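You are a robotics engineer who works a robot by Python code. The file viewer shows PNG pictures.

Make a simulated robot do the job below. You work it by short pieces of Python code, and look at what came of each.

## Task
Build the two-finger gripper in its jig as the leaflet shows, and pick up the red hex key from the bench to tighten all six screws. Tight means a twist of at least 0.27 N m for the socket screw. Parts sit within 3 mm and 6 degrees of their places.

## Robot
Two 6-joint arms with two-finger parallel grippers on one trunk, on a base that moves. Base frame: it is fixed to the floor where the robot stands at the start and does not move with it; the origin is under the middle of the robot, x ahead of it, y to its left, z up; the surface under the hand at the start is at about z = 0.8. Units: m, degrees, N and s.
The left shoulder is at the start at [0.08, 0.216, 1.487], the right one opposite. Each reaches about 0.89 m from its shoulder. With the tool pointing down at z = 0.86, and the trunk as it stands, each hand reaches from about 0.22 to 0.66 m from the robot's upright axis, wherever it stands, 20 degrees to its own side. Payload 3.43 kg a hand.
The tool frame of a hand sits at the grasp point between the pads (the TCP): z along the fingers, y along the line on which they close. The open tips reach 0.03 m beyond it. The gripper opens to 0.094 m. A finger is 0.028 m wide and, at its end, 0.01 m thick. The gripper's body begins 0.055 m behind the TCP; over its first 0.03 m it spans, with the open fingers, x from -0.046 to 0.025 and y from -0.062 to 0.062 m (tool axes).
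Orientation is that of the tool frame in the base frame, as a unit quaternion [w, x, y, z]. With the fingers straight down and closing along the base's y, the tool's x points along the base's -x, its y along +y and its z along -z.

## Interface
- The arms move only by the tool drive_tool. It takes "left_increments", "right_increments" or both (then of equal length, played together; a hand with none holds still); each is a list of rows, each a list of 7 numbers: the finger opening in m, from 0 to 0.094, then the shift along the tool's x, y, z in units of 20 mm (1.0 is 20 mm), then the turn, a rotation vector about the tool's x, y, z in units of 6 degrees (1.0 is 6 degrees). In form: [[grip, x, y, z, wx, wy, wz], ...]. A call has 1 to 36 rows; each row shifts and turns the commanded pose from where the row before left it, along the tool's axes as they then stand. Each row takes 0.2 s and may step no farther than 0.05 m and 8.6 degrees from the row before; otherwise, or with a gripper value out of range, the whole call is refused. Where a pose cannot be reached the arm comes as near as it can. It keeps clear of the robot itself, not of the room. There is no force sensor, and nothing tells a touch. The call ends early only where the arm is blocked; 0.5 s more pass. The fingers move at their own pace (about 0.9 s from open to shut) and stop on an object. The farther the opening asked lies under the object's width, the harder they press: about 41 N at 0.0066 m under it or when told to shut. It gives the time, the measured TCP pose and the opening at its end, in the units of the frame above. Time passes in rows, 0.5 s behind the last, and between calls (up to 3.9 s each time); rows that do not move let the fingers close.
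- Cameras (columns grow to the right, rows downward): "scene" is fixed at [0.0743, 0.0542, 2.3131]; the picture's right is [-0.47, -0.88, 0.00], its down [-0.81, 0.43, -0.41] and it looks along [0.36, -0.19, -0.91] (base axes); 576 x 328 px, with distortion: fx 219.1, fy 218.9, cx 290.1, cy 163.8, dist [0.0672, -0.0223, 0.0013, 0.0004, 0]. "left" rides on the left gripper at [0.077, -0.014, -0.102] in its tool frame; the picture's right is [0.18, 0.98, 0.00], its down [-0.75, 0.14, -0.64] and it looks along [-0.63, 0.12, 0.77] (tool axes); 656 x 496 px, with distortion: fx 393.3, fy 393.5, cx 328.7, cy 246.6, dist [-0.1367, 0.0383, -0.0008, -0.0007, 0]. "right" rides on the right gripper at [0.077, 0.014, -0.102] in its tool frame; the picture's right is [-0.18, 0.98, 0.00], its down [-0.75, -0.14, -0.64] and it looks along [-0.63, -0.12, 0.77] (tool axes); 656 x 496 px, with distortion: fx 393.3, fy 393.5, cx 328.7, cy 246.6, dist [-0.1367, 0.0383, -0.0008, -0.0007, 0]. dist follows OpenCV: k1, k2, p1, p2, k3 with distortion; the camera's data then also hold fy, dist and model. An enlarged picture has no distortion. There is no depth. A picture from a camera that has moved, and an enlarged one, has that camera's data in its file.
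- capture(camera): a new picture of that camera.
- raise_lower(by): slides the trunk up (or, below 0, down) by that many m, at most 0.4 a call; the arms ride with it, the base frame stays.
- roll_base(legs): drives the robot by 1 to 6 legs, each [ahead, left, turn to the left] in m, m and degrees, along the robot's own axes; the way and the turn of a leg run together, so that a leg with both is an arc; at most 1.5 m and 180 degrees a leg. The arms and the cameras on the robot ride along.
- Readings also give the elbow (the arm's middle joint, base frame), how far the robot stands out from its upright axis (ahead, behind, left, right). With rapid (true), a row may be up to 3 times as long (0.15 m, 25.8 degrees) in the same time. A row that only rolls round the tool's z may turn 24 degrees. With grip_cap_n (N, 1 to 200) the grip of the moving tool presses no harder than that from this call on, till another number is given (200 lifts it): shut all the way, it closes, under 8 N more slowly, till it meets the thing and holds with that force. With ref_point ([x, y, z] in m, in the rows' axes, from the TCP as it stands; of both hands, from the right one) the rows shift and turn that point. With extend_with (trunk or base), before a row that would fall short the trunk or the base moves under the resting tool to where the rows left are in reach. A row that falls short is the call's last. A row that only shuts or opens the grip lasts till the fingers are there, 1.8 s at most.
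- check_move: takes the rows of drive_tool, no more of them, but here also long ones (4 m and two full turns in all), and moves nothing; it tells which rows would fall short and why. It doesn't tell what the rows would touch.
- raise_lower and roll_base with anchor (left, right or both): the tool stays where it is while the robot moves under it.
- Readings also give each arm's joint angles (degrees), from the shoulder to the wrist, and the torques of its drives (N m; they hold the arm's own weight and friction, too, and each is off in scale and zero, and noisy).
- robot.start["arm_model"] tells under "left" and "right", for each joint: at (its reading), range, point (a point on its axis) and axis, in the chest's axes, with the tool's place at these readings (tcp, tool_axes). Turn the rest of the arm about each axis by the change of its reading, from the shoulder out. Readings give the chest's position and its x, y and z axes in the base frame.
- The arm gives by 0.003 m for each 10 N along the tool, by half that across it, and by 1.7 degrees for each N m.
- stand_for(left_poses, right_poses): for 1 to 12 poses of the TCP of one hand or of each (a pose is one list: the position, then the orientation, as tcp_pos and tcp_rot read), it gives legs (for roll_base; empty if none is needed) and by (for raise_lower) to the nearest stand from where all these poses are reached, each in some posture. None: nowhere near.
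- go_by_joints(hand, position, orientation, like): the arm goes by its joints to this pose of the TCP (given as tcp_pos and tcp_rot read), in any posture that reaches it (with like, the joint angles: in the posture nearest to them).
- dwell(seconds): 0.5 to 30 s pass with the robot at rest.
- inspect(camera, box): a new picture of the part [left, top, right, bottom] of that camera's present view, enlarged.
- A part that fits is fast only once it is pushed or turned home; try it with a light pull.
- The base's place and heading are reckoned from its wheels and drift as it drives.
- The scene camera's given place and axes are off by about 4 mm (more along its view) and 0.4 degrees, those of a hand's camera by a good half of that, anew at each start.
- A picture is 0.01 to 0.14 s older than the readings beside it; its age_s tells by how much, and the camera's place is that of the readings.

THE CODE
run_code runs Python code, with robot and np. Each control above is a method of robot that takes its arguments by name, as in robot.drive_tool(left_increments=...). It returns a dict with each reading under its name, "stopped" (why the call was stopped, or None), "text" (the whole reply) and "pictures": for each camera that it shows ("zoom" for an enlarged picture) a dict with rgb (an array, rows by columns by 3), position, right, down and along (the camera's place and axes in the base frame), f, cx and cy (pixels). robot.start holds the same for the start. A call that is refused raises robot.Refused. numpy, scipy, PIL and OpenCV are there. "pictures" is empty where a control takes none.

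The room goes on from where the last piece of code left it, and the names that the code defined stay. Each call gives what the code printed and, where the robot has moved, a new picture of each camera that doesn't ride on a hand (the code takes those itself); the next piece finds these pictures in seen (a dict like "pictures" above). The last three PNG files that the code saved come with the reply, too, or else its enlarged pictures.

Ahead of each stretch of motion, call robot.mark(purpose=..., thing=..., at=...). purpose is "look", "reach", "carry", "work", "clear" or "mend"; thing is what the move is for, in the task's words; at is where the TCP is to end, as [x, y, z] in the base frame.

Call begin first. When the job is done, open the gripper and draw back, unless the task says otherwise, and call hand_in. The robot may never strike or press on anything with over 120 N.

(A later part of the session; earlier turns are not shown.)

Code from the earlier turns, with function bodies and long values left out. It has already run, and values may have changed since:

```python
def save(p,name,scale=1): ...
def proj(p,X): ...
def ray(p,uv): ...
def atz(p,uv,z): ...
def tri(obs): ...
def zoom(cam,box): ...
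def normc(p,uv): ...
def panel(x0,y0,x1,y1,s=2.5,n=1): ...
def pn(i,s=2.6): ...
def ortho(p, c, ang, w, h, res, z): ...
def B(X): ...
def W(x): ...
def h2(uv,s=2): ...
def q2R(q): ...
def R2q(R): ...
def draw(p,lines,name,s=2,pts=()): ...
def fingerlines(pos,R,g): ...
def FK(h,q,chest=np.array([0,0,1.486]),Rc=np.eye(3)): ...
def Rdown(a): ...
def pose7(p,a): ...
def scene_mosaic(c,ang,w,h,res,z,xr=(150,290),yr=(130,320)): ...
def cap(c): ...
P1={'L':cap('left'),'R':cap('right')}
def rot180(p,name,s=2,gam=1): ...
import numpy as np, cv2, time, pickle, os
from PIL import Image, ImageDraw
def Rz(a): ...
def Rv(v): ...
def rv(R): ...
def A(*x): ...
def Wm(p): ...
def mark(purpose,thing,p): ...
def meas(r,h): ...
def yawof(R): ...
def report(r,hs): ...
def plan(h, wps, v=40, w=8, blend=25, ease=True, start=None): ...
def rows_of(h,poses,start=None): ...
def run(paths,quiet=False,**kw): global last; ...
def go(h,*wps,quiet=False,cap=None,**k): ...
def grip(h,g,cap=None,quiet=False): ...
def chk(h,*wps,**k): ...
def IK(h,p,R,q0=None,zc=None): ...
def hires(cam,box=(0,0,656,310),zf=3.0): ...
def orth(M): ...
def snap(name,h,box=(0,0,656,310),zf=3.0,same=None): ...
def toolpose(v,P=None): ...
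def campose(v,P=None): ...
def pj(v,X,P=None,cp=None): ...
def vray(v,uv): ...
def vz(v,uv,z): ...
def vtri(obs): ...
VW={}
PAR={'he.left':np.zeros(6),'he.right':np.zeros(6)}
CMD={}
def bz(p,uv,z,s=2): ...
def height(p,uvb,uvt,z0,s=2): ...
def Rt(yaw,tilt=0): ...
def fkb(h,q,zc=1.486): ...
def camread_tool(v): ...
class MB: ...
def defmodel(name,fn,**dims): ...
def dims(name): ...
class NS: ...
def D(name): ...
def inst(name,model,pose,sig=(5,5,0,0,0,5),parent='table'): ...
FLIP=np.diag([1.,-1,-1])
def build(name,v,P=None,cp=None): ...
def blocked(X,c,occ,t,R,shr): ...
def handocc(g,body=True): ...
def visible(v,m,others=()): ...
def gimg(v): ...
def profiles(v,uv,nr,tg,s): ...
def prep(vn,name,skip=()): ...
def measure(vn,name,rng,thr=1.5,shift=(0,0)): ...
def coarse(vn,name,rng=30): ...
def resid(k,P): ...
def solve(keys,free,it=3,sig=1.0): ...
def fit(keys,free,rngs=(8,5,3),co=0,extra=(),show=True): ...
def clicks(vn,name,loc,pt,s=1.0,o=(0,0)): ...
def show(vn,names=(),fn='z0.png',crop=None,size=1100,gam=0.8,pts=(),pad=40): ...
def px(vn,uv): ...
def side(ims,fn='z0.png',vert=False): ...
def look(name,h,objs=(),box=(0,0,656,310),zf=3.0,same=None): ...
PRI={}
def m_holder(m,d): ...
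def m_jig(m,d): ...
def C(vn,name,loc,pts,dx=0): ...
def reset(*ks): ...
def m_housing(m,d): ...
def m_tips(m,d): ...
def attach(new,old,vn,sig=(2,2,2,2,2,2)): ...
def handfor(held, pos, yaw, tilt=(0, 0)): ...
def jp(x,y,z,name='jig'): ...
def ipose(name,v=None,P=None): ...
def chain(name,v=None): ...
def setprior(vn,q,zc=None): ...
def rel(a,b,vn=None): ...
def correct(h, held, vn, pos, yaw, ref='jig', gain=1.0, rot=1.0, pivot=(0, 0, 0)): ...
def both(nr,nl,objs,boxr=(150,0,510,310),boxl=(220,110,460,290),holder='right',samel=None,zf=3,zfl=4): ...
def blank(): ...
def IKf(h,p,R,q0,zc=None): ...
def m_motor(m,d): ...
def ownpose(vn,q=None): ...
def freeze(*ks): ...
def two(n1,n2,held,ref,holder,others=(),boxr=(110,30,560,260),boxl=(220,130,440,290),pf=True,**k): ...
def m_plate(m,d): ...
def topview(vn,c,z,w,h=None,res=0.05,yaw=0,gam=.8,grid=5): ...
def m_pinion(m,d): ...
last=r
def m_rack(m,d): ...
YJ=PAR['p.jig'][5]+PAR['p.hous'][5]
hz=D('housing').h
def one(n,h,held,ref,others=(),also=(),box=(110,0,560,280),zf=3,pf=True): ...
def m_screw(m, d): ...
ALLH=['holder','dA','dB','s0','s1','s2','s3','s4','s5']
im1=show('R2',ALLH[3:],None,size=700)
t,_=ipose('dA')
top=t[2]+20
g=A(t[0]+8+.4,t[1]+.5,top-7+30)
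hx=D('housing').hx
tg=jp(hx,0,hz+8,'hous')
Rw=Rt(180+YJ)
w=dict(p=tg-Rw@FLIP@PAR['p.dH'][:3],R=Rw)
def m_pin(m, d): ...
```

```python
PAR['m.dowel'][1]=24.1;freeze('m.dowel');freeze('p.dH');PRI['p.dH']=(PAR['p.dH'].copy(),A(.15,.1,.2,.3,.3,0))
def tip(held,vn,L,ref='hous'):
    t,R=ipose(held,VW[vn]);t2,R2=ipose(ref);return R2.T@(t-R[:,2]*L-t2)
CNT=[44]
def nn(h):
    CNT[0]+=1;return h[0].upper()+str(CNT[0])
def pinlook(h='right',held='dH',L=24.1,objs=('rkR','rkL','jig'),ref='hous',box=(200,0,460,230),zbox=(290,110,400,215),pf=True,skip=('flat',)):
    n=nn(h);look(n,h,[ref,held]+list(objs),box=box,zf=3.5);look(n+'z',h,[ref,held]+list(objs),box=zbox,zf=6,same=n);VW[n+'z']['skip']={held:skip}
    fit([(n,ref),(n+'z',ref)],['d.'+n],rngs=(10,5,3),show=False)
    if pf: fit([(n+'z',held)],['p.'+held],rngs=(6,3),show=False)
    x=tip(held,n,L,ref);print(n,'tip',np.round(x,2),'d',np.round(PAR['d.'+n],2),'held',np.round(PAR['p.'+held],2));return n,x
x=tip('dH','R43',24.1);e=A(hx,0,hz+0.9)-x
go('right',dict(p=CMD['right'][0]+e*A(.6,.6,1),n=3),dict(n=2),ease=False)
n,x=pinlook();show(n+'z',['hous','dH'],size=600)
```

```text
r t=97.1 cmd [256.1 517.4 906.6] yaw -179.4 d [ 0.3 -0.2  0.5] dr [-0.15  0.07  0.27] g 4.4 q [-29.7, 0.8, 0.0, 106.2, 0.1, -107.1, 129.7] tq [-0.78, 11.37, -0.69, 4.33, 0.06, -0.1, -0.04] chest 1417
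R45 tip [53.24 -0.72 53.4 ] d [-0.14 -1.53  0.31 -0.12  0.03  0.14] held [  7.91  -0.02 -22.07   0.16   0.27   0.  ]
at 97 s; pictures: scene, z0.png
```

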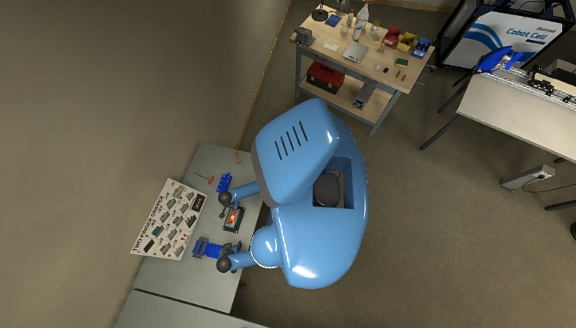

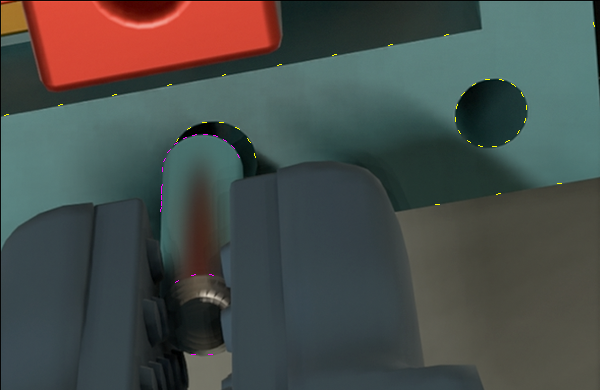

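```python
p=CMD['right'][0]+A(0.3,0.65,0)
mark('work','pin',p-A(0,0,14))
go('right',dict(p=p,n=2),dict(p=p-A(0,0,7),n=4),blend=5,ease=False)
n,x=pinlook(pf=False)
if x[2]<47.5:
    go('right',dict(p=CMD['right'][0]-A(0,0,7),n=4),ease=False)
    n,x=pinlook(pf=False)
show(n+'z',['hous','dH'],size=600)
```

```text
r t=98.7 cmd [256.4 518.1 899.6] yaw -179.4 d [0.2 0.8 0.6] dr [-0.15  0.07  0.27] g 4.4 q [-29.6, 0.7, 0.0, 104.9, 0.1, -105.7, 129.5] tq [-0.3, 10.91, -0.85, 4.53, 0.0, 0.03, 0.0] chest 1417
R46 tip [53.49  0.25 45.67] d [-0.2  -1.22 -0.42 -0.1   0.03  0.14] held [  7.91  -0.02 -22.07   0.16   0.27   0.  ]
r t=99.7 cmd [256.4 518.1 892.6] yaw -179.4 d [-0.2  1.1  2.8] dr [-0.08  0.21  0.27] g 4.4 q [-29.5, 0.6, 0.0, 104.3, 0.2, -104.9, 129.4] tq [0.36, 7.48, -0.87, 2.28, -0.33, 0.11, -0.04] chest 1417
R47 tip [53.42  0.23 41.88] d [-0.17 -1.26  2.77 -0.08  0.16  0.13] held [  7.91  -0.02 -22.07   0.16   0.27   0.  ]
at 100 s; pictures: scene, z0.png
```

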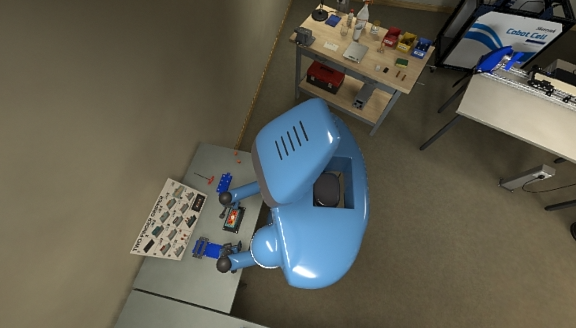

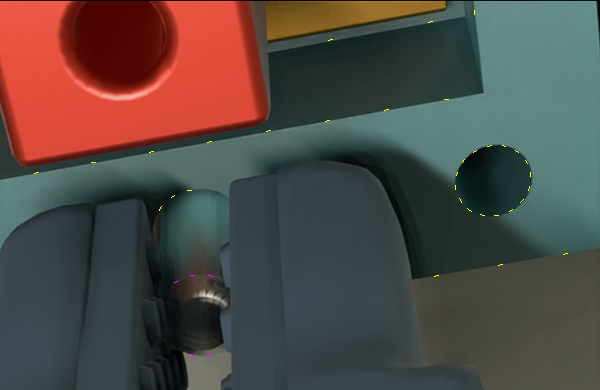

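```python
show('R43z',['hous','dH'],None,size=800)
th_,Rh_=ipose('hous')
for dpt in(8,10,12,14):
    X=Rh_.T@(vz(VW['R43z'],px('R43z',(303,158)),th_[2]+hz-dpt)-th_);print(dpt,np.hypot(X[0]-hx,X[1]))
p0=CMD['right'][0].copy()
go('right',dict(p=p0-A(0,0,10),n=4),ease=False)
n,x=pinlook(pf=False)
go('right',dict(p=p0+A(0,0,6),n=5),ease=False)
n,x=pinlook(pf=False)
show(n+'z',['hous','dH'],size=600)
```

```text
8 2.4594835802832997
10 3.317656544923918
12 4.179802695719576
14 5.043885045962829
r t=100.8 cmd [256.4 518.1 882.6] yaw -179.4 d [-0.5  0.8  9.9] dr [0.41 0.53 0.27] g 4.5 q [-29.4, 0.5, 0.0, 103.9, 0.4, -103.8, 129.4] tq [-0.88, 2.17, -0.63, -2.08, 0.02, 0.36, 0.15] chest 1417
R48 tip [51.65  2.29 37.66] d [-1.59  0.57  8.48  0.19  0.62  0.19] held [  7.91  -0.02 -22.07   0.16   0.27   0.  ]
r t=102.1 cmd [256.4 518.1 898.6] yaw -179.4 d [0.1 0.1 0.6] dr [-0.04  0.11  0.16] g 4.4 q [-29.5, 0.7, 0.0, 104.8, 0.1, -105.5, 129.5] tq [-0.1, 11.39, -1.29, 4.68, 0.04, -0.16, 0.01] chest 1416
R49 tip [53.33  0.19 44.4 ] d [-0.32 -1.35 -0.7  -0.04  0.08  0.  ] held [  7.91  -0.02 -22.07   0.16   0.27   0.  ]
at 102 s; pictures: scene, z0.png
```

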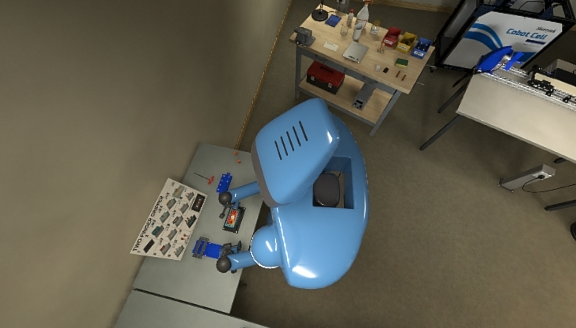

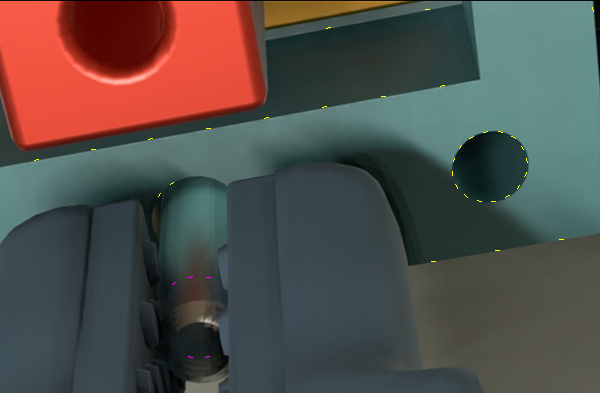

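```python
im=Image.fromarray(np.clip(255*(P1['fin']['rgb']/255.)**0.6,0,255).astype(np.uint8)[::-1,::-1])
a=im.crop((435,120,625,350)).resize((190*5,230*5),Image.BICUBIC);b=im.crop((15,185,225,365)).resize((210*4,180*4),Image.BICUBIC)
side([a,b])
```

```text
at 102 s; pictures: z0.png
```

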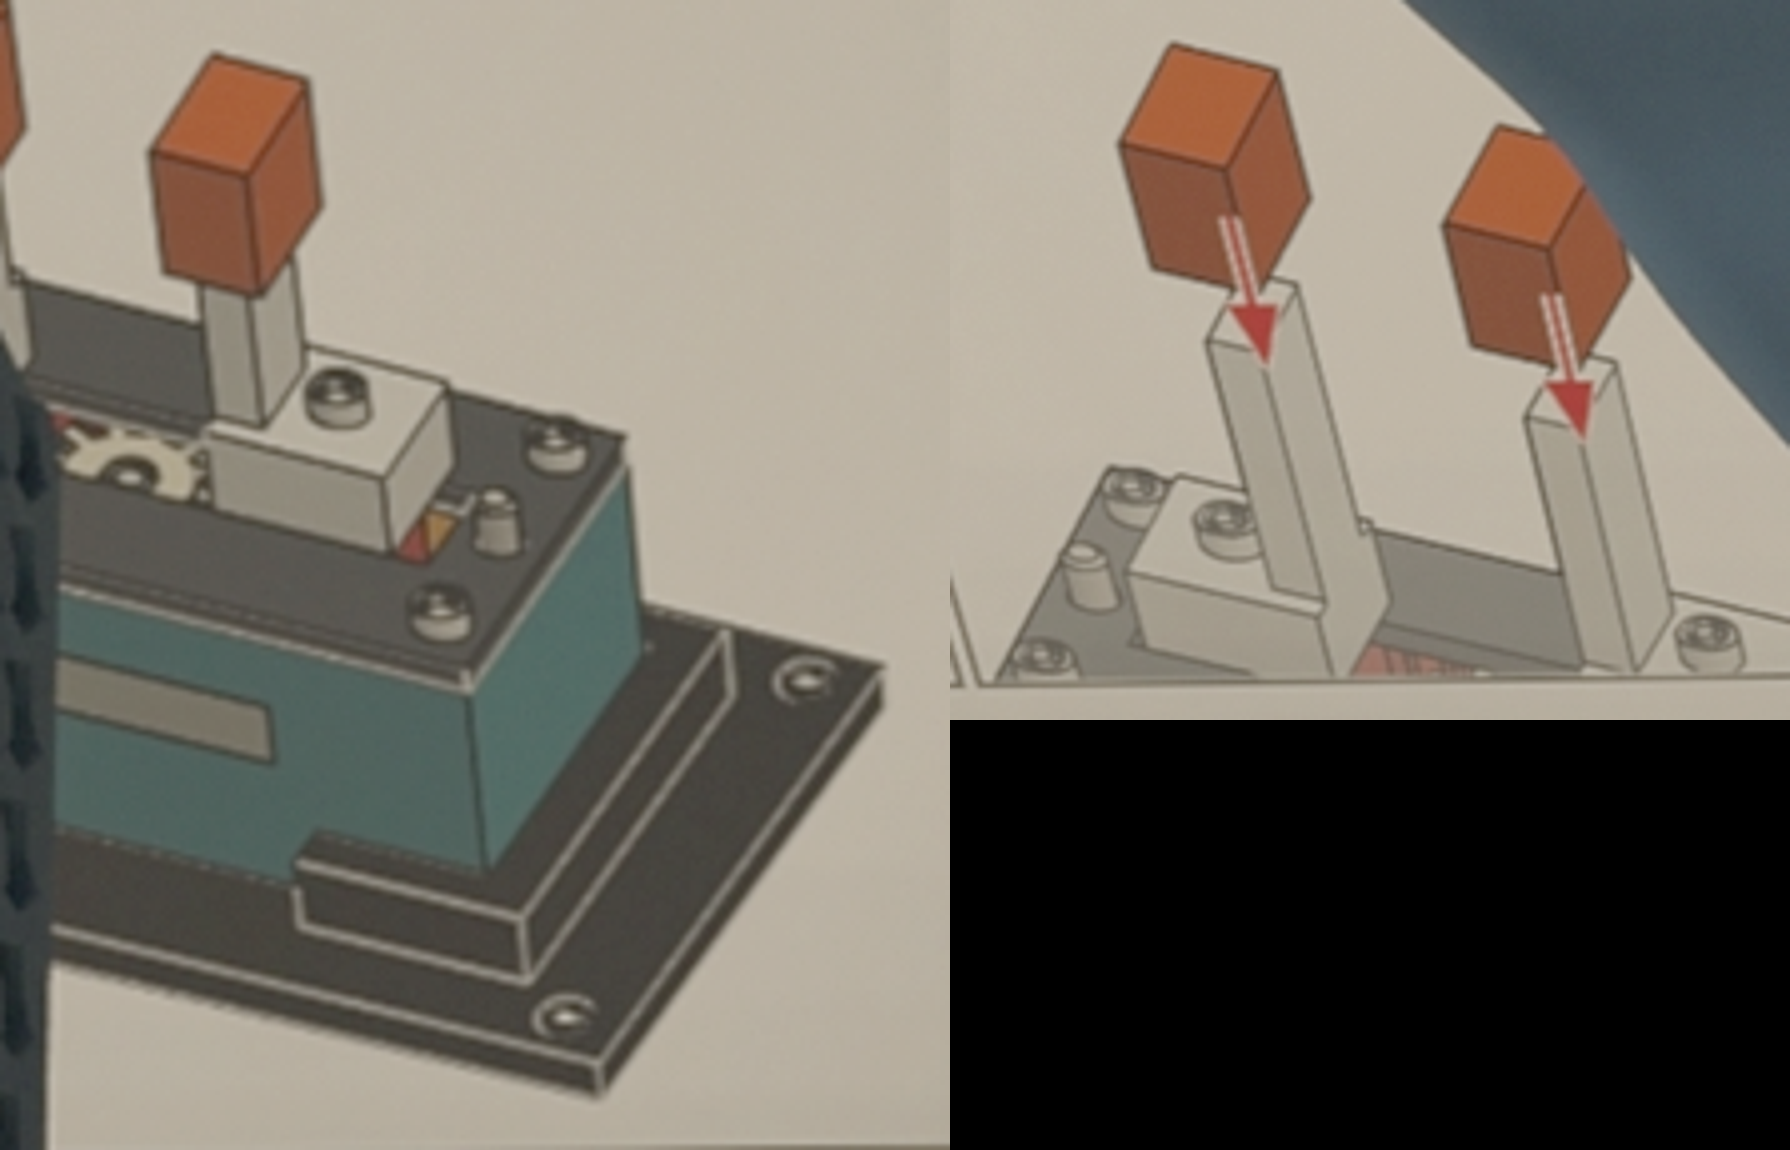

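```python
PAR['p.dH'][2]+=3.7;PRI['p.dH']=(PAR['p.dH'].copy(),A(.15,.05,1.5,.2,.2,0))
fit([('R49z','dH')],['p.dH'],rngs=(10,5,3));x=tip('dH','R49',24.1);print(x)
PRI['p.dH']=(PAR['p.dH'].copy(),A(.15,.05,.5,.5,.5,0))
go('right',dict(p=CMD['right'][0]+A(0,0,hz+2.0-x[2]),n=3),ease=False)
n,x=pinlook();show(n+'z',['hous','dH'],size=600)
```

```text
R49z/dH 8/8 0.54
p.dH [  7.82  -0.08 -19.02   0.06   0.3    0.  ] +- [0.13 0.04 0.24 0.18 0.2  0.  ]
[53.4446  0.2939 47.4584]
r t=102.9 cmd [256.4 518.1 905.3] yaw -179.4 d [-0.1  0.1  0.7] dr [-0.11 -0.04  0.16] g 4.4 q [-29.5, 0.9, 0.0, 105.8, 0.1, -106.7, 129.5] tq [-0.19, 11.37, -1.02, 4.86, 0.19, -0.12, 0.04] chest 1416
R50 tip [53.93  0.32 54.07] d [-0.33 -1.31 -0.7  -0.04  0.06 -0.01] held [  7.76  -0.09 -19.13   0.13   1.31   0.  ]
at 103 s; pictures: scene, z0.png
```

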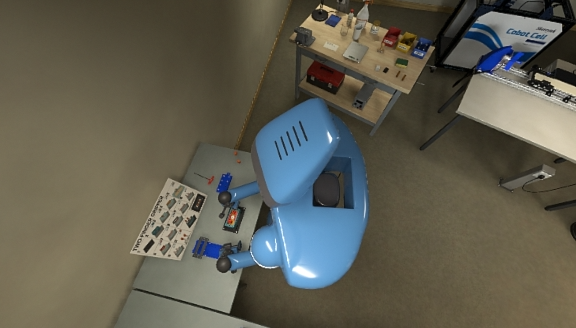

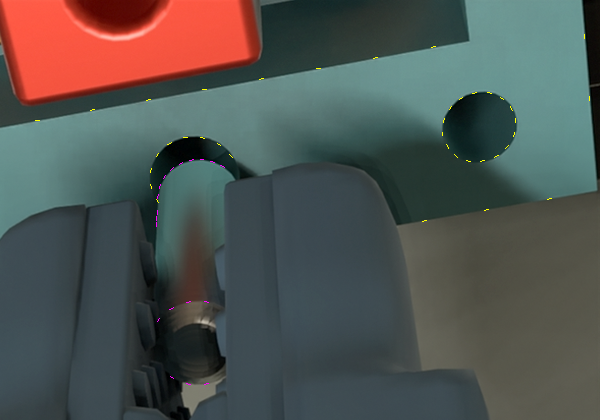

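```python
pb=CMD['right'][0]+A(-0.25,-0.2,-(x[2]-42.0))
go('right',dict(p=pb,v=4),dict(p=pb-A(0,0,6),n=3),ease=False)
n,x=pinlook(pf=False)
go('right',dict(p=pb+A(0,0,1.8),n=4),dict(n=1),ease=False)
n,x=pinlook()
show(n+'z',['hous','dH'],size=600)
```

```text
r t=104.5 cmd [256.2 517.9 887.3] yaw -179.4 d [ 1.5 -0.3  6.1] dr [0.07 0.15 0.16] g 4.4 q [-29.6, 0.5, 0.0, 103.8, 0.1, -104.3, 129.5] tq [-0.99, 7.94, -0.79, 0.42, 0.34, 0.43, 0.07] chest 1416
R51 tip [53.9  -0.27 41.94] d [-0.08 -1.72  5.23 -0.01  0.1   0.02] held [  7.76  -0.09 -19.13   0.13   1.31   0.  ]
r t=106.0 cmd [256.2 517.9 895.1] yaw -179.4 d [ 0.7 -0.7  0.9] dr [-0.11 -0.04  0.16] g 4.4 q [-29.7, 0.5, 0.0, 104.4, 0.1, -104.9, 129.6] tq [-0.11, 11.78, -1.01, 4.45, 0.22, -0.21, -0.01] chest 1416
R52 tip [53.5  -0.29 44.12] d [-0.07 -1.72 -0.45 -0.05  0.08  0.17] held [  7.8   -0.1  -19.05   0.07   0.4    0.  ]
at 106 s; pictures: scene, z0.png
```

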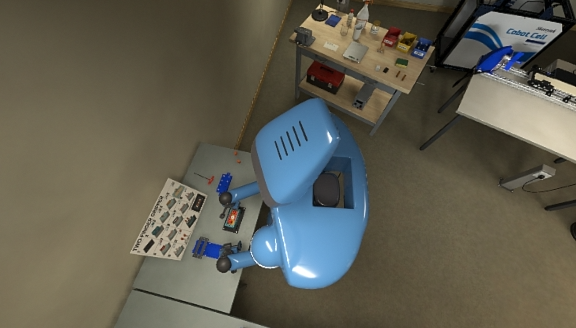

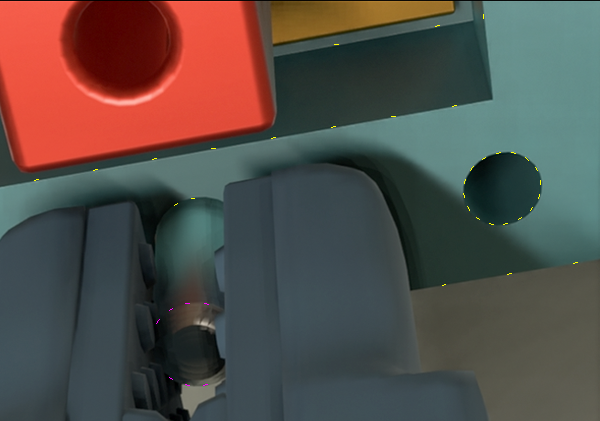

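```python
go('right',dict(p=pb-A(0,0,0.6),n=2),ease=False,quiet=True)
mark('clear','pin',CMD['right'][0]+A(0,0,30))
grip('right',12,quiet=True)
inst('dR','dowel',(hx,0,42+24.1,0,0,0),(.2,.2,.5,1,1,0),'hous')
t,_=ipose('dB');g=A(t[0]-8,t[1]+.3,t[2]-8+30)
mark('reach','pin',g)
go('right',dict(p=CMD['right'][0]+A(0,0,22),g=16,v=14),dict(p=g+A(-4,-4,42),turn=(0,0,180),g=18,w=8.5),dict(p=g+A(0,0,10),v=22),dict(p=g,v=6),dict(n=1),blend=15)
def holderlook(o,h='right',others=()):
    n=nn(h);look(n,h,[a for a in ALLH if a not in TAKEN],box=(150,0,500,230),zf=3.5);VW[n]['skip']={s:('hex',) for s in ALLH[3:]}
    fit([(n,a) for a in ALLH if a not in TAKEN and (a!=o or last[h+'_gripper_width']>0.012)],['d.'+n],rngs=(10,5,3),show=False);print(n,'rel',np.round(rel(o,'tips',n),2),'d',np.round(PAR['d.'+n],2));return n
TAKEN=['dA']
n=holderlook('dB');show(n,['holder','dB','s1','s4','s2'],size=800)
```

```text
r t=113.4 cmd [383.7 649.  851. ] yaw 0.6 d [1.  2.  0.9] dr [-0.3   0.13  0.12] g 17.8 q [-3.6, 9.7, 0.0, 85.4, 0.2, -95.2, -76.4] tq [-0.52, 14.43, -0.21, 4.11, 0.09, -0.03, -0.04] chest 1416
R53 rel [  8.56   0.17 -22.38   0.36  -0.07  -0.25] d [-0.47 -0.51  0.41 -0.18  0.23  0.16]
at 113 s; pictures: scene, z0.png
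```

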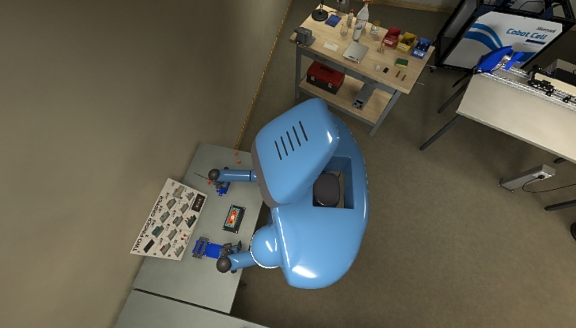

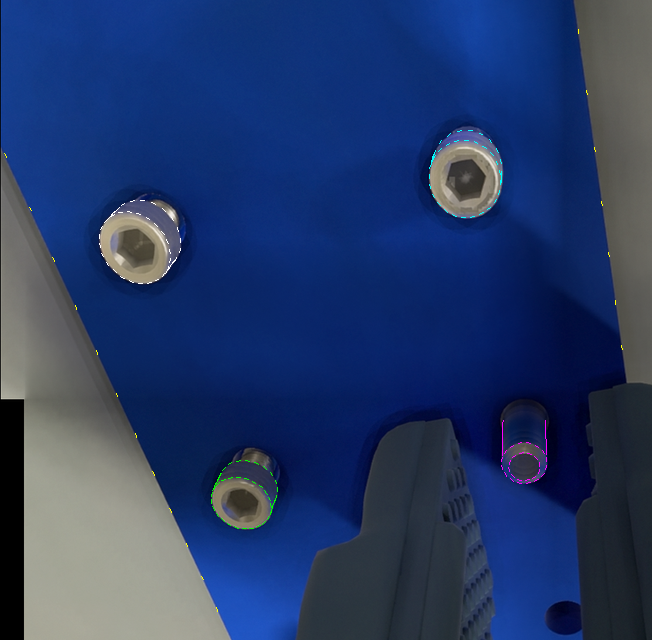

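```python
grip('right',0)
n=holderlook('dB');TAKEN.append('dB')
attach('dH','dB',n,sig=(.15,.1,.2,.4,.4,0));PAR['p.dH'][[1,5]]=0;PRI['p.dH'][0][[1,5]]=0
tg=jp(-hx,0,hz+2.0+24.1,'hous');Rw=Rt(YJ);w=dict(p=tg-Rw@FLIP@PAR['p.dH'][:3],R=Rw);print(w['p'])
mark('carry','pin',w['p'])
go('right',dict(p=CMD['right'][0]+A(0,0,16),v=9),dict(p=CMD['right'][0]+A(-12,-8,70)),dict(p=w['p']+A(12,8,26),R=Rw),dict(p=w['p']+A(0,0,8),v=14),dict(**w,v=4),dict(n=3),blend=15)
n,x=pinlook(objs=('rkR','rkL','jig','dR'))
show(n,['hous','dH'],size=800)
```

```text
r t=114.1 cmd [383.7 649.  851. ] yaw 0.6 d [0.9 2.2 0.5] dr [-0.3   0.13  0.12] g 4.8 q [-3.6, 9.7, 0.0, 85.3, 0.2, -95.1, -76.4] tq [-0.25, 14.52, -0.97, 4.62, 0.08, -0.19, -0.02] chest 1416
R54 rel [  8.6   -0.1  -21.96   0.31  -0.05  -0.25] d [-0.52 -0.27 -0.01 -0.13  0.21  0.17]
[132.7381 515.0828 907.6146]
r t=118.0 cmd [132.7 515.1 907.6] yaw 0.6 d [-0.7 -0.9  1.4] dr [0.11 0.04 0.01] g 4.8 q [-42.2, 14.7, 0.0, 88.7, -0.1, -103.3, -37.8] tq [-0.77, 16.45, -0.73, 4.55, 0.06, -0.17, -0.02] chest 1416
R55 tip [-55.17  -1.29  54.01] d [-1.55 -1.38 -0.11  0.13  0.04  0.06] held [  8.62  -0.06 -22.02   0.06  -0.01   0.  ]
at 118 s; pictures: scene, z0.png
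```

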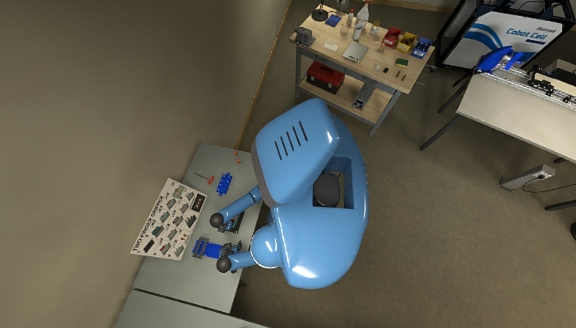

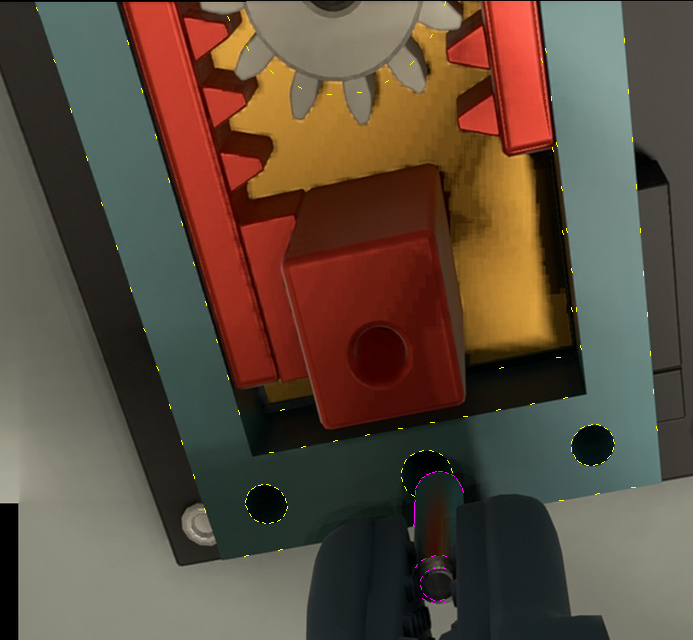

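```python
e=A(-hx,0,hz+1.0)-x
go('right',dict(p=CMD['right'][0]+e*A(.8,.8,1),n=2),dict(n=1),ease=False)
n,x=pinlook(objs=('rkR','rkL','jig','dR'))
e=A(-hx,0,0)-x
if np.hypot(*e[:2])<0.9:
    p=CMD['right'][0]+A(e[0]*.8,e[1]*.8,0);pb=p-A(0,0,x[2]-42.0)
    mark('work','pin',pb)
    go('right',dict(p=p,n=1),dict(p=pb+A(0,0,6),v=2.5),dict(p=pb-A(0,0,4),v=3),ease=False,blend=5)
    n,x=pinlook(objs=('rkR','rkL','jig','dR'))
n2=nn('left');look(n2,'left',['hous','jig','rkL','rkR','dR'],box=(220,110,440,290),zf=4);VW[n2]['skip']={'jig':('wall',)}
fit([(n2,'jig')],['d.'+n2],rngs=(8,4));PRI['p.hous']=(PAR['p.hous'].copy(),A(.6,.6,.01,.01,.01,.4));fit([(n2,'jig'),(n2,'hous')],['d.'+n2,'p.hous'],rngs=(8,4,3))
side([show(n+'z',['hous','dH'],None,size=600),show(n2,['hous','jig','dR'],None,size=700)])
```

```text
r t=118.7 cmd [134.  516.1 906.8] yaw 0.6 d [-0.3  1.2  0.6] dr [0.11 0.04 0.01] g 4.8 q [-41.9, 14.7, 0.0, 88.6, 0.0, -103.3, -38.0] tq [-0.78, 16.61, -0.62, 4.5, 0.09, -0.12, 0.03] chest 1416
R56 tip [-53.97   0.39  53.61] d [-1.64 -0.64  0.32  0.04  0.02  0.06] held [  8.62  -0.06 -22.02   0.03  -0.01   0.  ]
r t=120.3 cmd [134.3 515.8 891.2] yaw 0.6 d [0.2 0.6 5.4] dr [0.17 0.19 0.01] g 4.8 q [-41.9, 14.4, 0.0, 86.9, -0.1, -101.1, -38.1] tq [-0.64, 11.38, -0.75, 1.56, -0.05, 0.1, 0.1] chest 1417
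R57 tip [-53.42  -0.17  41.97] d [-1.34 -1.01  4.31  0.18  0.08  0.06] held [  8.61  -0.07 -22.03   0.11  -0.07   0.  ]
L58/jig 132/132 0.23
d.L58 [-0.65 -0.29 -0.99  0.27 -0.34  0.06] +- [0.12 0.13 0.17 0.04 0.03 0.03]
L58/jig 132/132 0.22; L58/hous 110/117 0.29
d.L58 [-0.7  -0.32 -0.96  0.28 -0.35  0.06] +- [0.1  0.13 0.15 0.04 0.03 0.03]
p.hous [-0.34 -0.52  7.1  -0.02 -0.01  0.01] +- [0.12 0.06 0.01 0.01 0.01 0.06]
at 120 s; pictures: scene, z0.png
```

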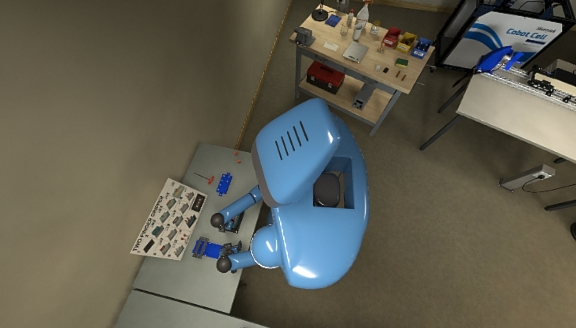

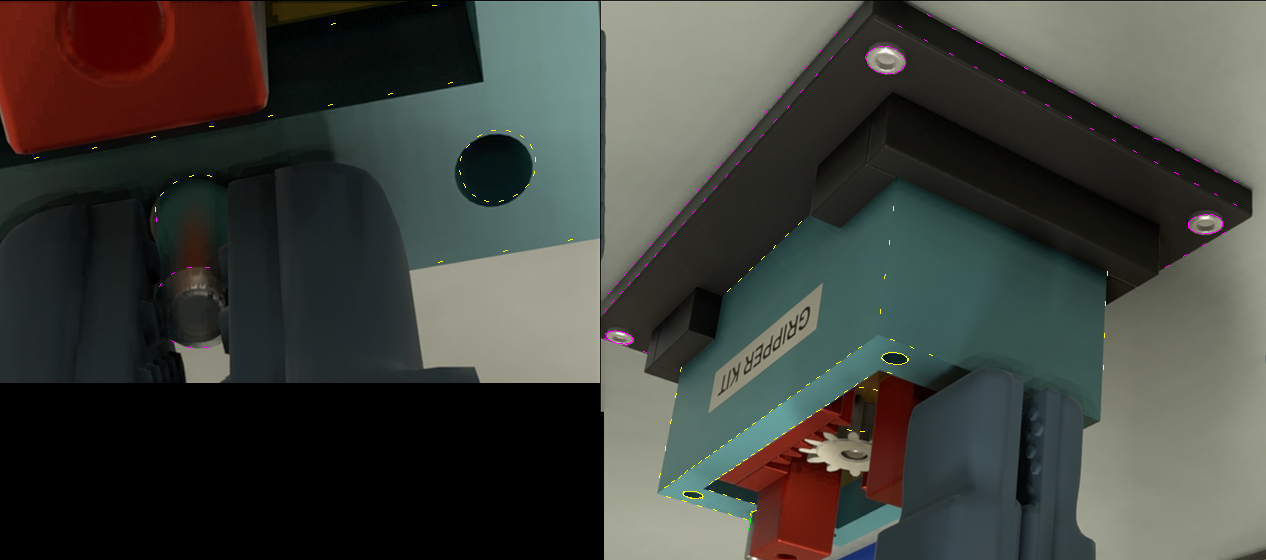

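```python
go('right',dict(p=pb-A(0,0,0.5),n=1),ease=False,quiet=True)
mark('clear','pin',CMD['right'][0]+A(0,0,30))
grip('right',12,quiet=True)
inst('dL','dowel',(-hx,0,42+24.1,0,0,0),(.2,.2,.5,1,1,0),'hous')
def m_cover(m,d):
    m.cur='top';m.rect(-d.a,d.a,-d.b,d.b,d.t,24,12);m.cur='bot';m.rect(-d.a,d.a,-d.b,d.b,0,16,8);m.cur='slot';m.rect(-d.sa,d.sa,-d.sb,d.sb,d.t,18,5)
    for sx in(-1,1):
        m.cur='pin%d'%sx;m.circ(sx*d.hx,0,d.t,d.r2,16)
        for sy in(-1,1): m.cur='hole%d%d'%(sx,sy);m.circ(sx*d.hx,sy*d.hy,d.t,d.r1,16)
    for s in(-1,1): m.obox(s*d.sa,s*d.a,-d.b,d.b,0,d.t);m.obox(-d.a,d.a,s*d.sb,s*d.b,0,d.t)
Hd=D('housing')
defmodel('cover',m_cover,a=(Hd.a,.3),b=(Hd.b,.3),t=(4.3,.6),sa=(46.6,.6),sb=(9.05,.4),hx=(Hd.hx,.02),hy=(Hd.hy,.02),r1=(3.2,.5),r2=(3.6,.5))
inst('cov0','cover',(-21,654,11.3,0,0,.6),(4,4,1,.05,.05,1))
wr=dict(p=A(350,555,925),R=Rt(24,26),g=70);wl=dict(p=A(-21,654,895),R=Rt(180.6),g=80)
print(IK('right',wr['p'],wr['R']),IK('left',wl['p'],wl['R']))
mark('reach','cover',wl['p'])
run({'right':plan('right',[dict(p=CMD['right'][0]+A(0,0,26),g=18,v=16),dict(p=A(270,535,930),R=Rt(12,12),g=50),wr]),'left':plan('left',[dict(p=A(-10,600,925),R=Rt(-175,4)),wl,dict(n=2)])})
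nL=nn('left');look(nL,'left',['cov0'],box=(120,0,540,280))
nR=nn('right');look(nR,'right',['hous','jig','rkL','rkR','dL','dR'],box=(220,110,440,290),zf=4)
side([show(nL,['cov0'],None,size=900),show(nR,['hous','dL','dR'],None,size=800)])
```

```text
(array([   1.7,   -0.2,    0. ,  106.7,   27. , -111.4,  -96. ]), 0.0) (array([ -0.9,  23.2,   0. ,  73.7,  -0. , -96.9, -99.2]), 0.0)
r t=124.7 cmd [350. 555. 925.] yaw 24.0 d [-0.1  0.7  1.7] dr [-0.06  0.05  0.03] g 70.7 q [1.6, -0.2, 0.0, 106.9, 27.2, -111.6, -95.8] tq [-0.73, 10.7, -0.87, 4.38, 0.58, -0.35, 0.1] chest 1417
l t=124.7 cmd [-21. 654. 895.] yaw -179.4 d [ 0.   2.4 -0.6] dr [-0.11 -0.04  0.04] g 80.7 q [-0.8, 23.5, 0.0, 73.2, 0.0, -97.0, -99.4] tq [0.26, 16.37, 0.28, 6.83, -0.01, -0.04, -0.01] chest 1417
at 125 s; pictures: scene, z0.png
```

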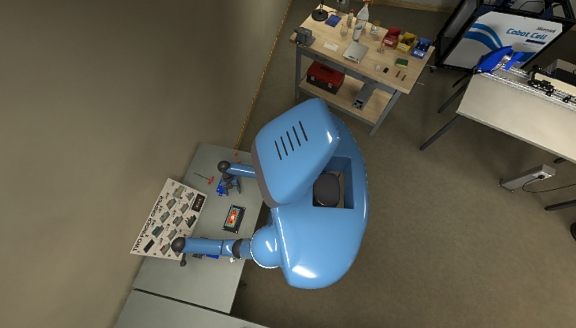

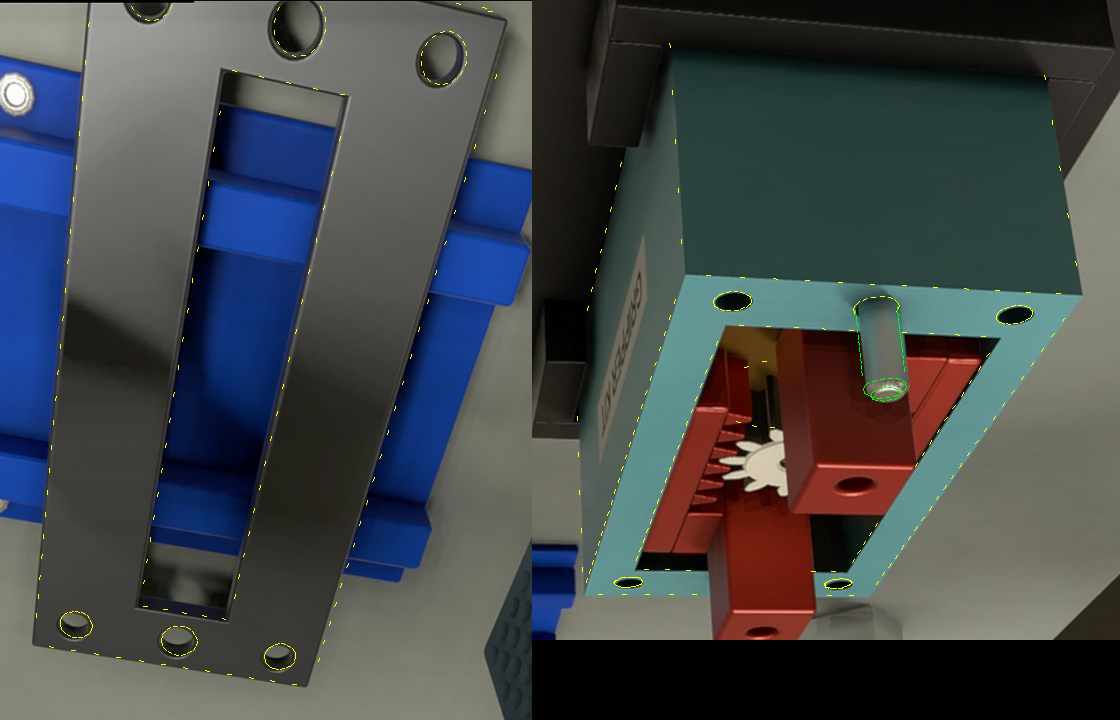

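```python
fit([(nR,'hous')],['d.'+nR],rngs=(8,4,3));fit([(nR,'dR'),(nR,'rkR'),(nR,'rkL')],['p.dR','p.rkR','p.rkL'],rngs=(5,3))
KC=[(nL,'cov0'),('L2','cov0'),('L3','cov0'),('R1','cov0')]
fit(KC[:1],['p.cov0'],rngs=(8,5,3),show=False)
fit(KC,['p.cov0','m.cover','d.'+nL],rngs=(6,4,3))
t,_=ipose('cov0');d=PAR['d.'+nL];g=t+A(0,0,30)-A(d[0],d[1],0)*.3+A(0,0,.6);print(t,g)
mark('reach','cover',g)
go('left',dict(p=g+A(0,0,14),R=Rt(180+PAR['p.cov0'][5]),g=70),dict(p=g,g=68,v=6),dict(n=1),v=22)
n=nn('left');look(n,'left',['cov0'],box=(100,0,560,300))
fit([(n,'cov0')],['d.'+n],rngs=(12,6,3),co=15)
fit(KC+[(n,'cov0')],['p.cov0','m.cover','d.'+nL,'d.'+n],rngs=(4,3))
print(rel('cov0','tips',n))
show(n,['cov0','tips'],size=900)
```

```text
R60/hous 215/218 0.26
d.R60 [-0.78 -0.74  0.36 -0.1   0.01  0.02] +- [0.14 0.1  0.13 0.04 0.03 0.03]
R60/dR 50/50 0.46; R60/rkR 81/81 0.69; R60/rkL 135/136 0.55
p.dR [53.65 -0.12 66.26 -0.38  0.01  0.  ] +- [0.19 0.08 0.11 0.43 0.81 0.  ]
p.rkR [30.36 -0.48 40.6  -0.44 -0.15  0.77] +- [0.43 0.13 0.2  0.13 0.12 0.19]
p.rkL [-29.15   0.77  40.51  -0.11   0.41 179.88] +- [0.45 0.13 0.17 0.2  0.12 0.11]
L59/cov0 190/190 0.41; L2/cov0 164/165 0.51; L3/cov0 107/107 0.92; R1/cov0 96/96 0.58
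p.cov0 [-21.24 654.76  10.92  -0.03   0.01   0.44] +- [0.04 0.04 0.09 0.04 0.04 0.04]
m.cover {'a': 59.88, 'b': 28.98, 't': 4.73, 'sa': 46.69, 'sb': 9.06, 'hx': 53.6, 'hy': 21.04, 'r1': 3.1, 'r2': 3.61} +- [0.04 0.03 0.08 0.05 0.03 0.02 0.02 0.02 0.03]
d.L59 [-1.52  1.43 -0.93 -0.19 -0.01 -0.06] +- [0.1  0.09 0.12 0.06 0.05 0.04]
[-21.2307 654.7484 811.3635] [-20.7758 654.3197 841.9635]
l t=126.8 cmd [-20.8 654.3 842. ] yaw -179.6 d [ 0.2  1.6 -0.9] dr [-0.04  0.11  0.2 ] g 68.6 q [-0.9, 24.3, 0.0, 62.3, 0.0, -86.6, -99.3] tq [0.24, 16.61, 0.39, 6.86, -0.05, -0.09, 0.02] chest 1417
L61/cov0 153/153 0.70
d.L61 [-1.14  1.66 -1.45  0.03  0.1   0.12] +- [0.02 0.03 0.06 0.06 0.05 0.02]
L59/cov0 190/190 0.41; L2/cov0 164/165 0.44; L3/cov0 107/107 0.84; R1/cov0 96/96 0.46; L61/cov0 153/153 0.61
p.cov0 [-21.21 654.86  10.82  -0.03  -0.03   0.43] +- [0.04 0.04 0.09 0.04 0.04 0.04]
m.cover {'a': 59.83, 'b': 28.9, 't': 4.78, 'sa': 46.71, 'sb': 9.11, 'hx': 53.61, 'hy': 21.04, 'r1': 3.16, 'r2': 3.64} +- [0.03 0.02 0.09 0.03 0.02 0.02 0.02 0.01 0.02]
d.L59 [-1.49  1.49 -0.97 -0.19 -0.01 -0.06] +- [0.09 0.09 0.11 0.06 0.05 0.04]
d.L61 [-1.1   1.77 -1.65  0.03  0.07  0.09] +- [0.06 0.05 0.09 0.06 0.05 0.04]
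[ -0.6922   1.2631 -29.0593   0.0284   0.0774 179.8964]
at 127 s; pictures: scene, z0.png
```

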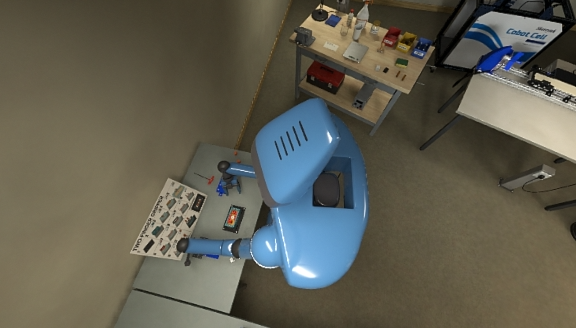

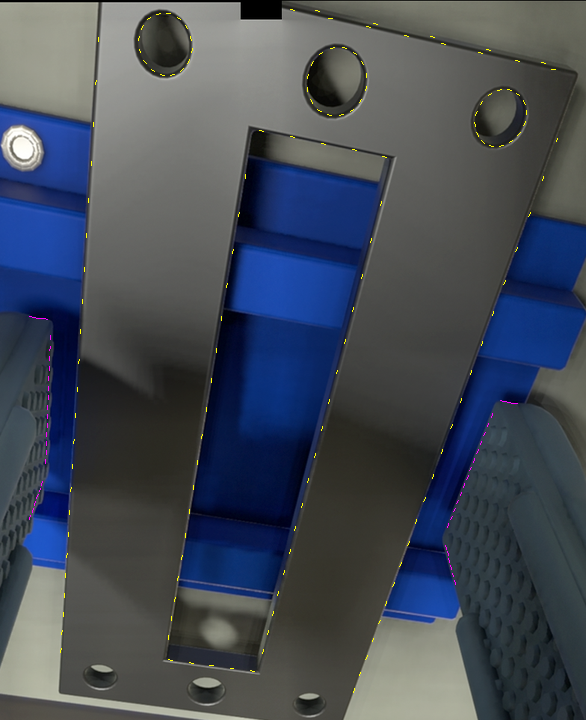

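```python
freeze('m.cover')
go('left',dict(p=CMD['left'][0]+A(0,-1.0,0.4),g=62,n=2),ease=False,quiet=True)
grip('left',52)
n=nn('left');look(n,'left',['cov0'],box=(100,0,560,300))
fit([(n,'cov0')],['d.'+n],rngs=(12,6,3),co=10)
attach('covH','cov0',n,sig=(1,.5,.7,.7,.7,1));print(PAR['p.covH'])
w=handfor('covH',jp(0,0.15,73.5,'hous'),YJ);print(w['p'],yawof(w['R']))
mark('carry','cover',w['p'])
go('left',dict(p=CMD['left'][0]+A(3,-3,60)),dict(p=w['p']+A(-24,14,12),R=w['R']),dict(**w,v=9),dict(n=3))
n1,n2=nn('left'),nn('right')
x=two(n1,n2,'covH','hous','left',others=['jig','rkL','rkR','dL','dR'],boxr=(100,0,560,300),boxl=(220,110,440,290))
side([show(n1,['covH','hous'],None,size=900),show(n2,['covH','hous'],None,size=800)])
```

```text
l t=129.0 cmd [-20.8 653.3 842.4] yaw -179.6 d [-1.1  1.2 -1.5] dr [0.   0.   0.09] g 57.4 q [-0.8, 24.0, 0.0, 63.0, 0.0, -87.0, -99.4] tq [0.15, 16.37, 0.16, 6.78, -0.09, -0.12, 0.01] chest 1417
L62/cov0 141/141 0.60
d.L62 [-0.82  1.4  -2.38  0.02  0.06  0.09] +- [0.02 0.03 0.07 0.06 0.05 0.02]
[ -0.424   -0.1093 -28.7283   0.0182   0.0674 179.9014]
[194.8057 515.468  909.5882] -179.27055823475047
l t=132.3 cmd [194.8 515.5 909.6] yaw -179.3 d [-0.1  0.8  0.7] dr [-0.02 -0.07 -0.19] g 57.4 q [-31.1, 3.6, 0.0, 103.4, 0.0, -107.1, -69.1] tq [0.77, 10.78, 0.51, 7.05, -0.05, -0.08, 0.0] chest 1417
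L63/covH 141/141 0.56; L63/hous 20/26 0.34; R64/covH 117/117 0.74; R64/hous 161/161 0.23
d.L63 [-1.13 -0.12  0.36 -0.09 -0.01 -0.11] +- [0.05 0.07 0.09 0.06 0.05 0.05]
d.R64 [-0.6  -0.8   0.3  -0.13  0.03 -0.01] +- [0.14 0.1  0.13 0.04 0.03 0.03]
p.covH [ -0.48  -0.05 -28.87  -0.06   0.35 179.84] +- [0.02 0.02 0.06 0.09 0.07 0.02]
rel [-1.07 -0.07 73.72 -0.03 -0.31 -0.2 ]
at 132 s; pictures: scene, z0.png
```

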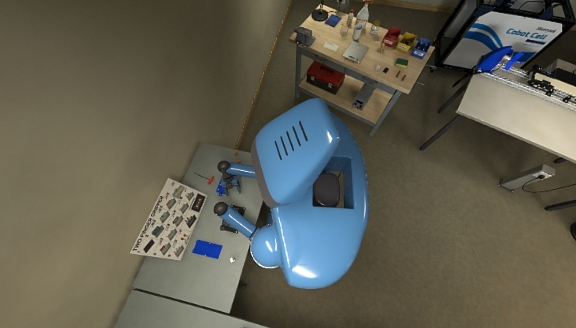

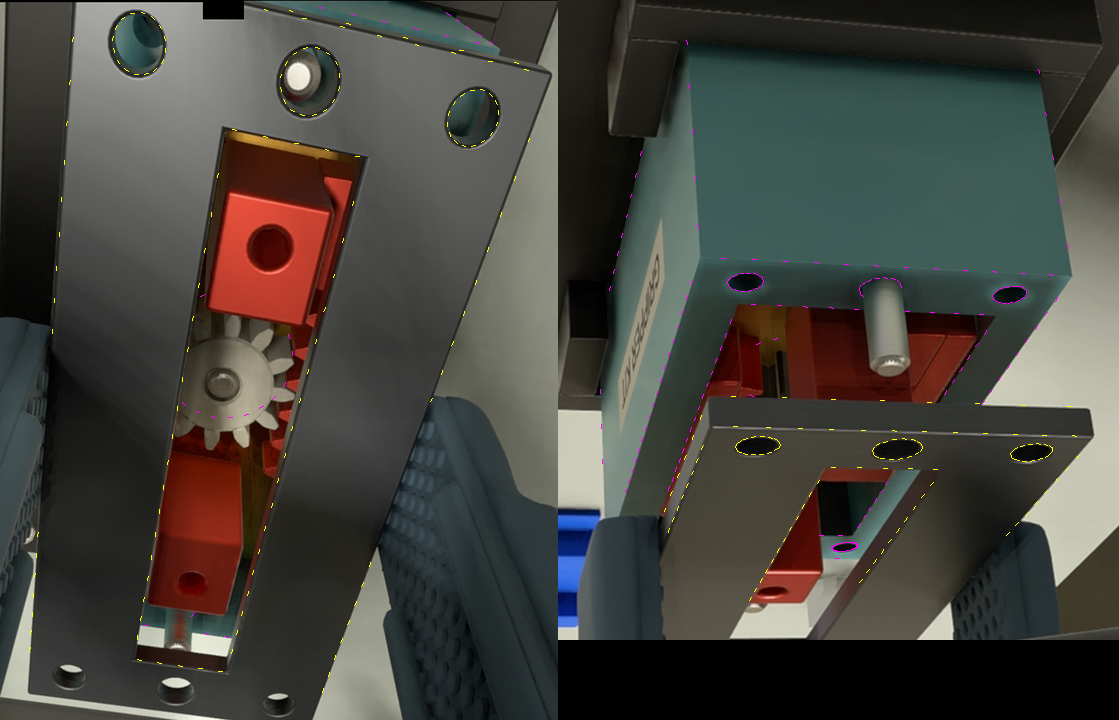

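```python
p=CMD['left'][0]+A(0.9,0.15,-1.5)
go('left',dict(p=p,n=2),dict(p=p-A(0,0,4.7),n=3),blend=5,ease=False)
def cov2():
    n1,n2=nn('left'),nn('right')
    KK=both(n1,n2,['covH','hous','jig','rkL','rkR','dL','dR'],holder='left',boxr=(100,0,560,300),boxl=(220,110,440,290))
    fit([(n2,'hous')],['d.'+n2],rngs=(8,4,3),show=False)
    fit([(n2,'covH')],['d.'+n1],rngs=(10,5,3),show=False)
    fit([(n2,'hous'),(n2,'covH'),(n1,'covH'),(n1,'hous'),(n1,'dL'),(n1,'dR')],['d.'+n1,'d.'+n2,'p.covH'],rngs=(6,4,3));x=rel('covH','hous',n1);print('rel',np.round(x,2));return n1,n2,x
n1,n2,x=cov2()
if x[2]<68.5 and np.hypot(*x[:2])<0.9:
    p=CMD['left'][0]-A(x[0]*.7,x[1]*.7,0)
    go('left',dict(p=p,n=1),dict(p=p-A(0,0,6),n=4),blend=5,ease=False)
    n1,n2,x=cov2()
side([show(n1,['covH','hous'],None,size=800),show(n2,['covH','hous'],None,size=700)])
```

```text
l t=133.8 cmd [195.7 515.6 903.4] yaw -179.3 d [-0.5  0.9 -0.6] dr [ 0.02 -0.17 -0.09] g 57.4 q [-31.2, 3.6, 0.0, 102.3, 0.0, -105.9, -69.0] tq [0.54, 10.51, 0.21, 6.85, -0.1, 0.09, -0.02] chest 1417
R66/hous 114/115 0.28; R66/covH 125/125 0.70; L65/covH 141/141 0.70; L65/hous 21/26 0.39; L65/dR 12/12 0.26
d.L65 [-1.2   0.23  0.11  0.   -0.02 -0.06] +- [0.05 0.06 0.09 0.06 0.05 0.05]
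d.R66 [-0.65 -0.78  0.28 -0.15  0.01 -0.05] +- [0.16 0.11 0.14 0.04 0.05 0.04]
p.covH [ -0.48  -0.08 -28.85   0.09   0.25 179.9 ] +- [0.02 0.02 0.06 0.1  0.06 0.02]
rel [-0.23  0.5  67.3  -0.09 -0.22 -0.09]
l t=135.0 cmd [195.9 515.3 897.4] yaw -179.3 d [ 1.   1.1 -0.4] dr [-0.12 -0.11 -0.19] g 57.4 q [-31.3, 3.3, 0.0, 101.5, 0.0, -104.8, -68.8] tq [0.08, 10.51, 0.35, 7.1, -0.06, -0.02, 0.0] chest 1417
R68/hous 95/96 0.34; R68/covH 127/127 0.57; L67/covH 136/136 0.73; L67/hous 20/23 0.54; L67/dL 12/12 1.43
d.L67 [-0.8  -0.47 -0.05 -0.    0.07 -0.08] +- [0.04 0.04 0.09 0.05 0.04 0.03]
d.R68 [-0.69 -0.74  0.29 -0.15  0.01 -0.03] +- [0.18 0.11 0.14 0.04 0.05 0.04]
p.covH [ -0.45  -0.08 -28.81   0.02   0.06 179.86] +- [0.02 0.02 0.07 0.1  0.06 0.02]
rel [ 0.25 -0.56 61.16 -0.02  0.07 -0.15]
at 135 s; pictures: scene, z0.png
```

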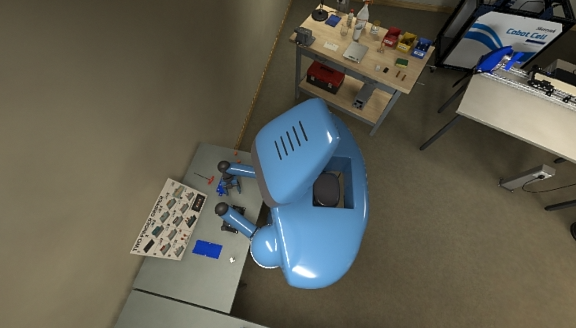

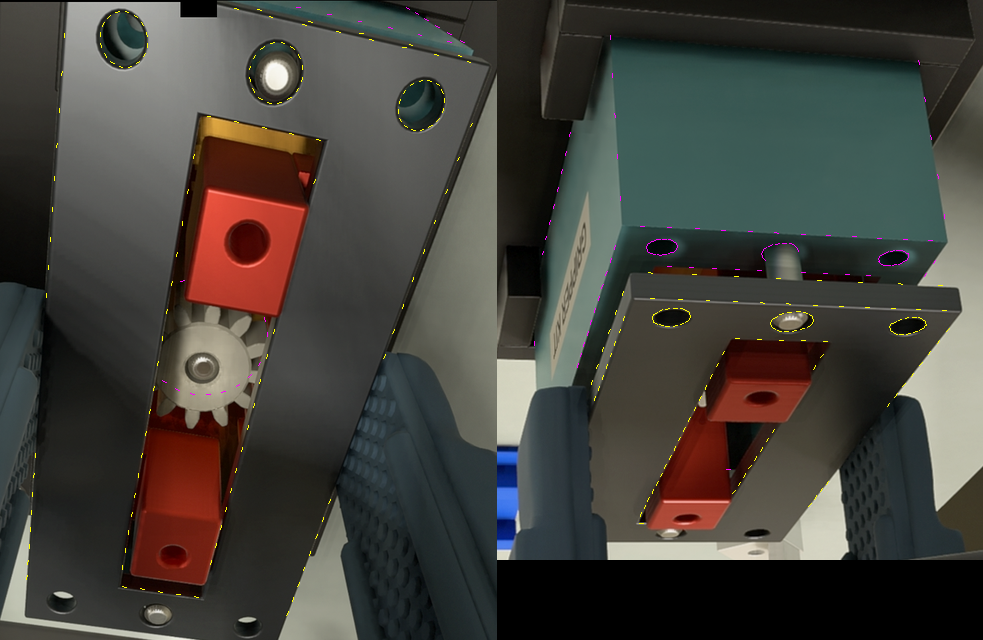

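```python
p=CMD['left'][0]+A(-0.15,0.35,-(x[2]-53.2))
go('left',dict(p=p,n=4),dict(n=1),ease=False)
n1,n2,x=cov2()
side([show(n1,['covH','hous'],None,size=800),show(n2,['covH','hous'],None,size=700)])
```

```text
l t=136.1 cmd [195.7 515.6 889.4] yaw -179.3 d [-0.3  0.6 -0.9] dr [-0.02 -0.07 -0.19] g 57.4 q [-31.3, 3.2, 0.0, 100.2, 0.0, -103.5, -68.9] tq [0.9, 10.66, 0.19, 6.62, -0.11, 0.14, -0.07] chest 1417
R70/hous 38/38 0.23; R70/covH 143/143 0.51; L69/covH 124/124 0.69; L69/hous 19/20 0.95; L69/dL 38/38 0.92
d.L69 [-1.07 -0.19  0.15 -0.12 -0.14 -0.16] +- [0.03 0.04 0.1  0.06 0.04 0.03]
d.R70 [-0.92 -0.95  0.22 -0.14 -0.03 -0.04] +- [0.2  0.12 0.16 0.05 0.05 0.04]
p.covH [ -0.38  -0.09 -28.68  -0.03  -0.07 179.93] +- [0.02 0.02 0.08 0.1  0.06 0.02]
rel [-0.12  0.03 53.54 -0.09 -0.02 -0.16]
at 136 s; pictures: scene, z0.png
```

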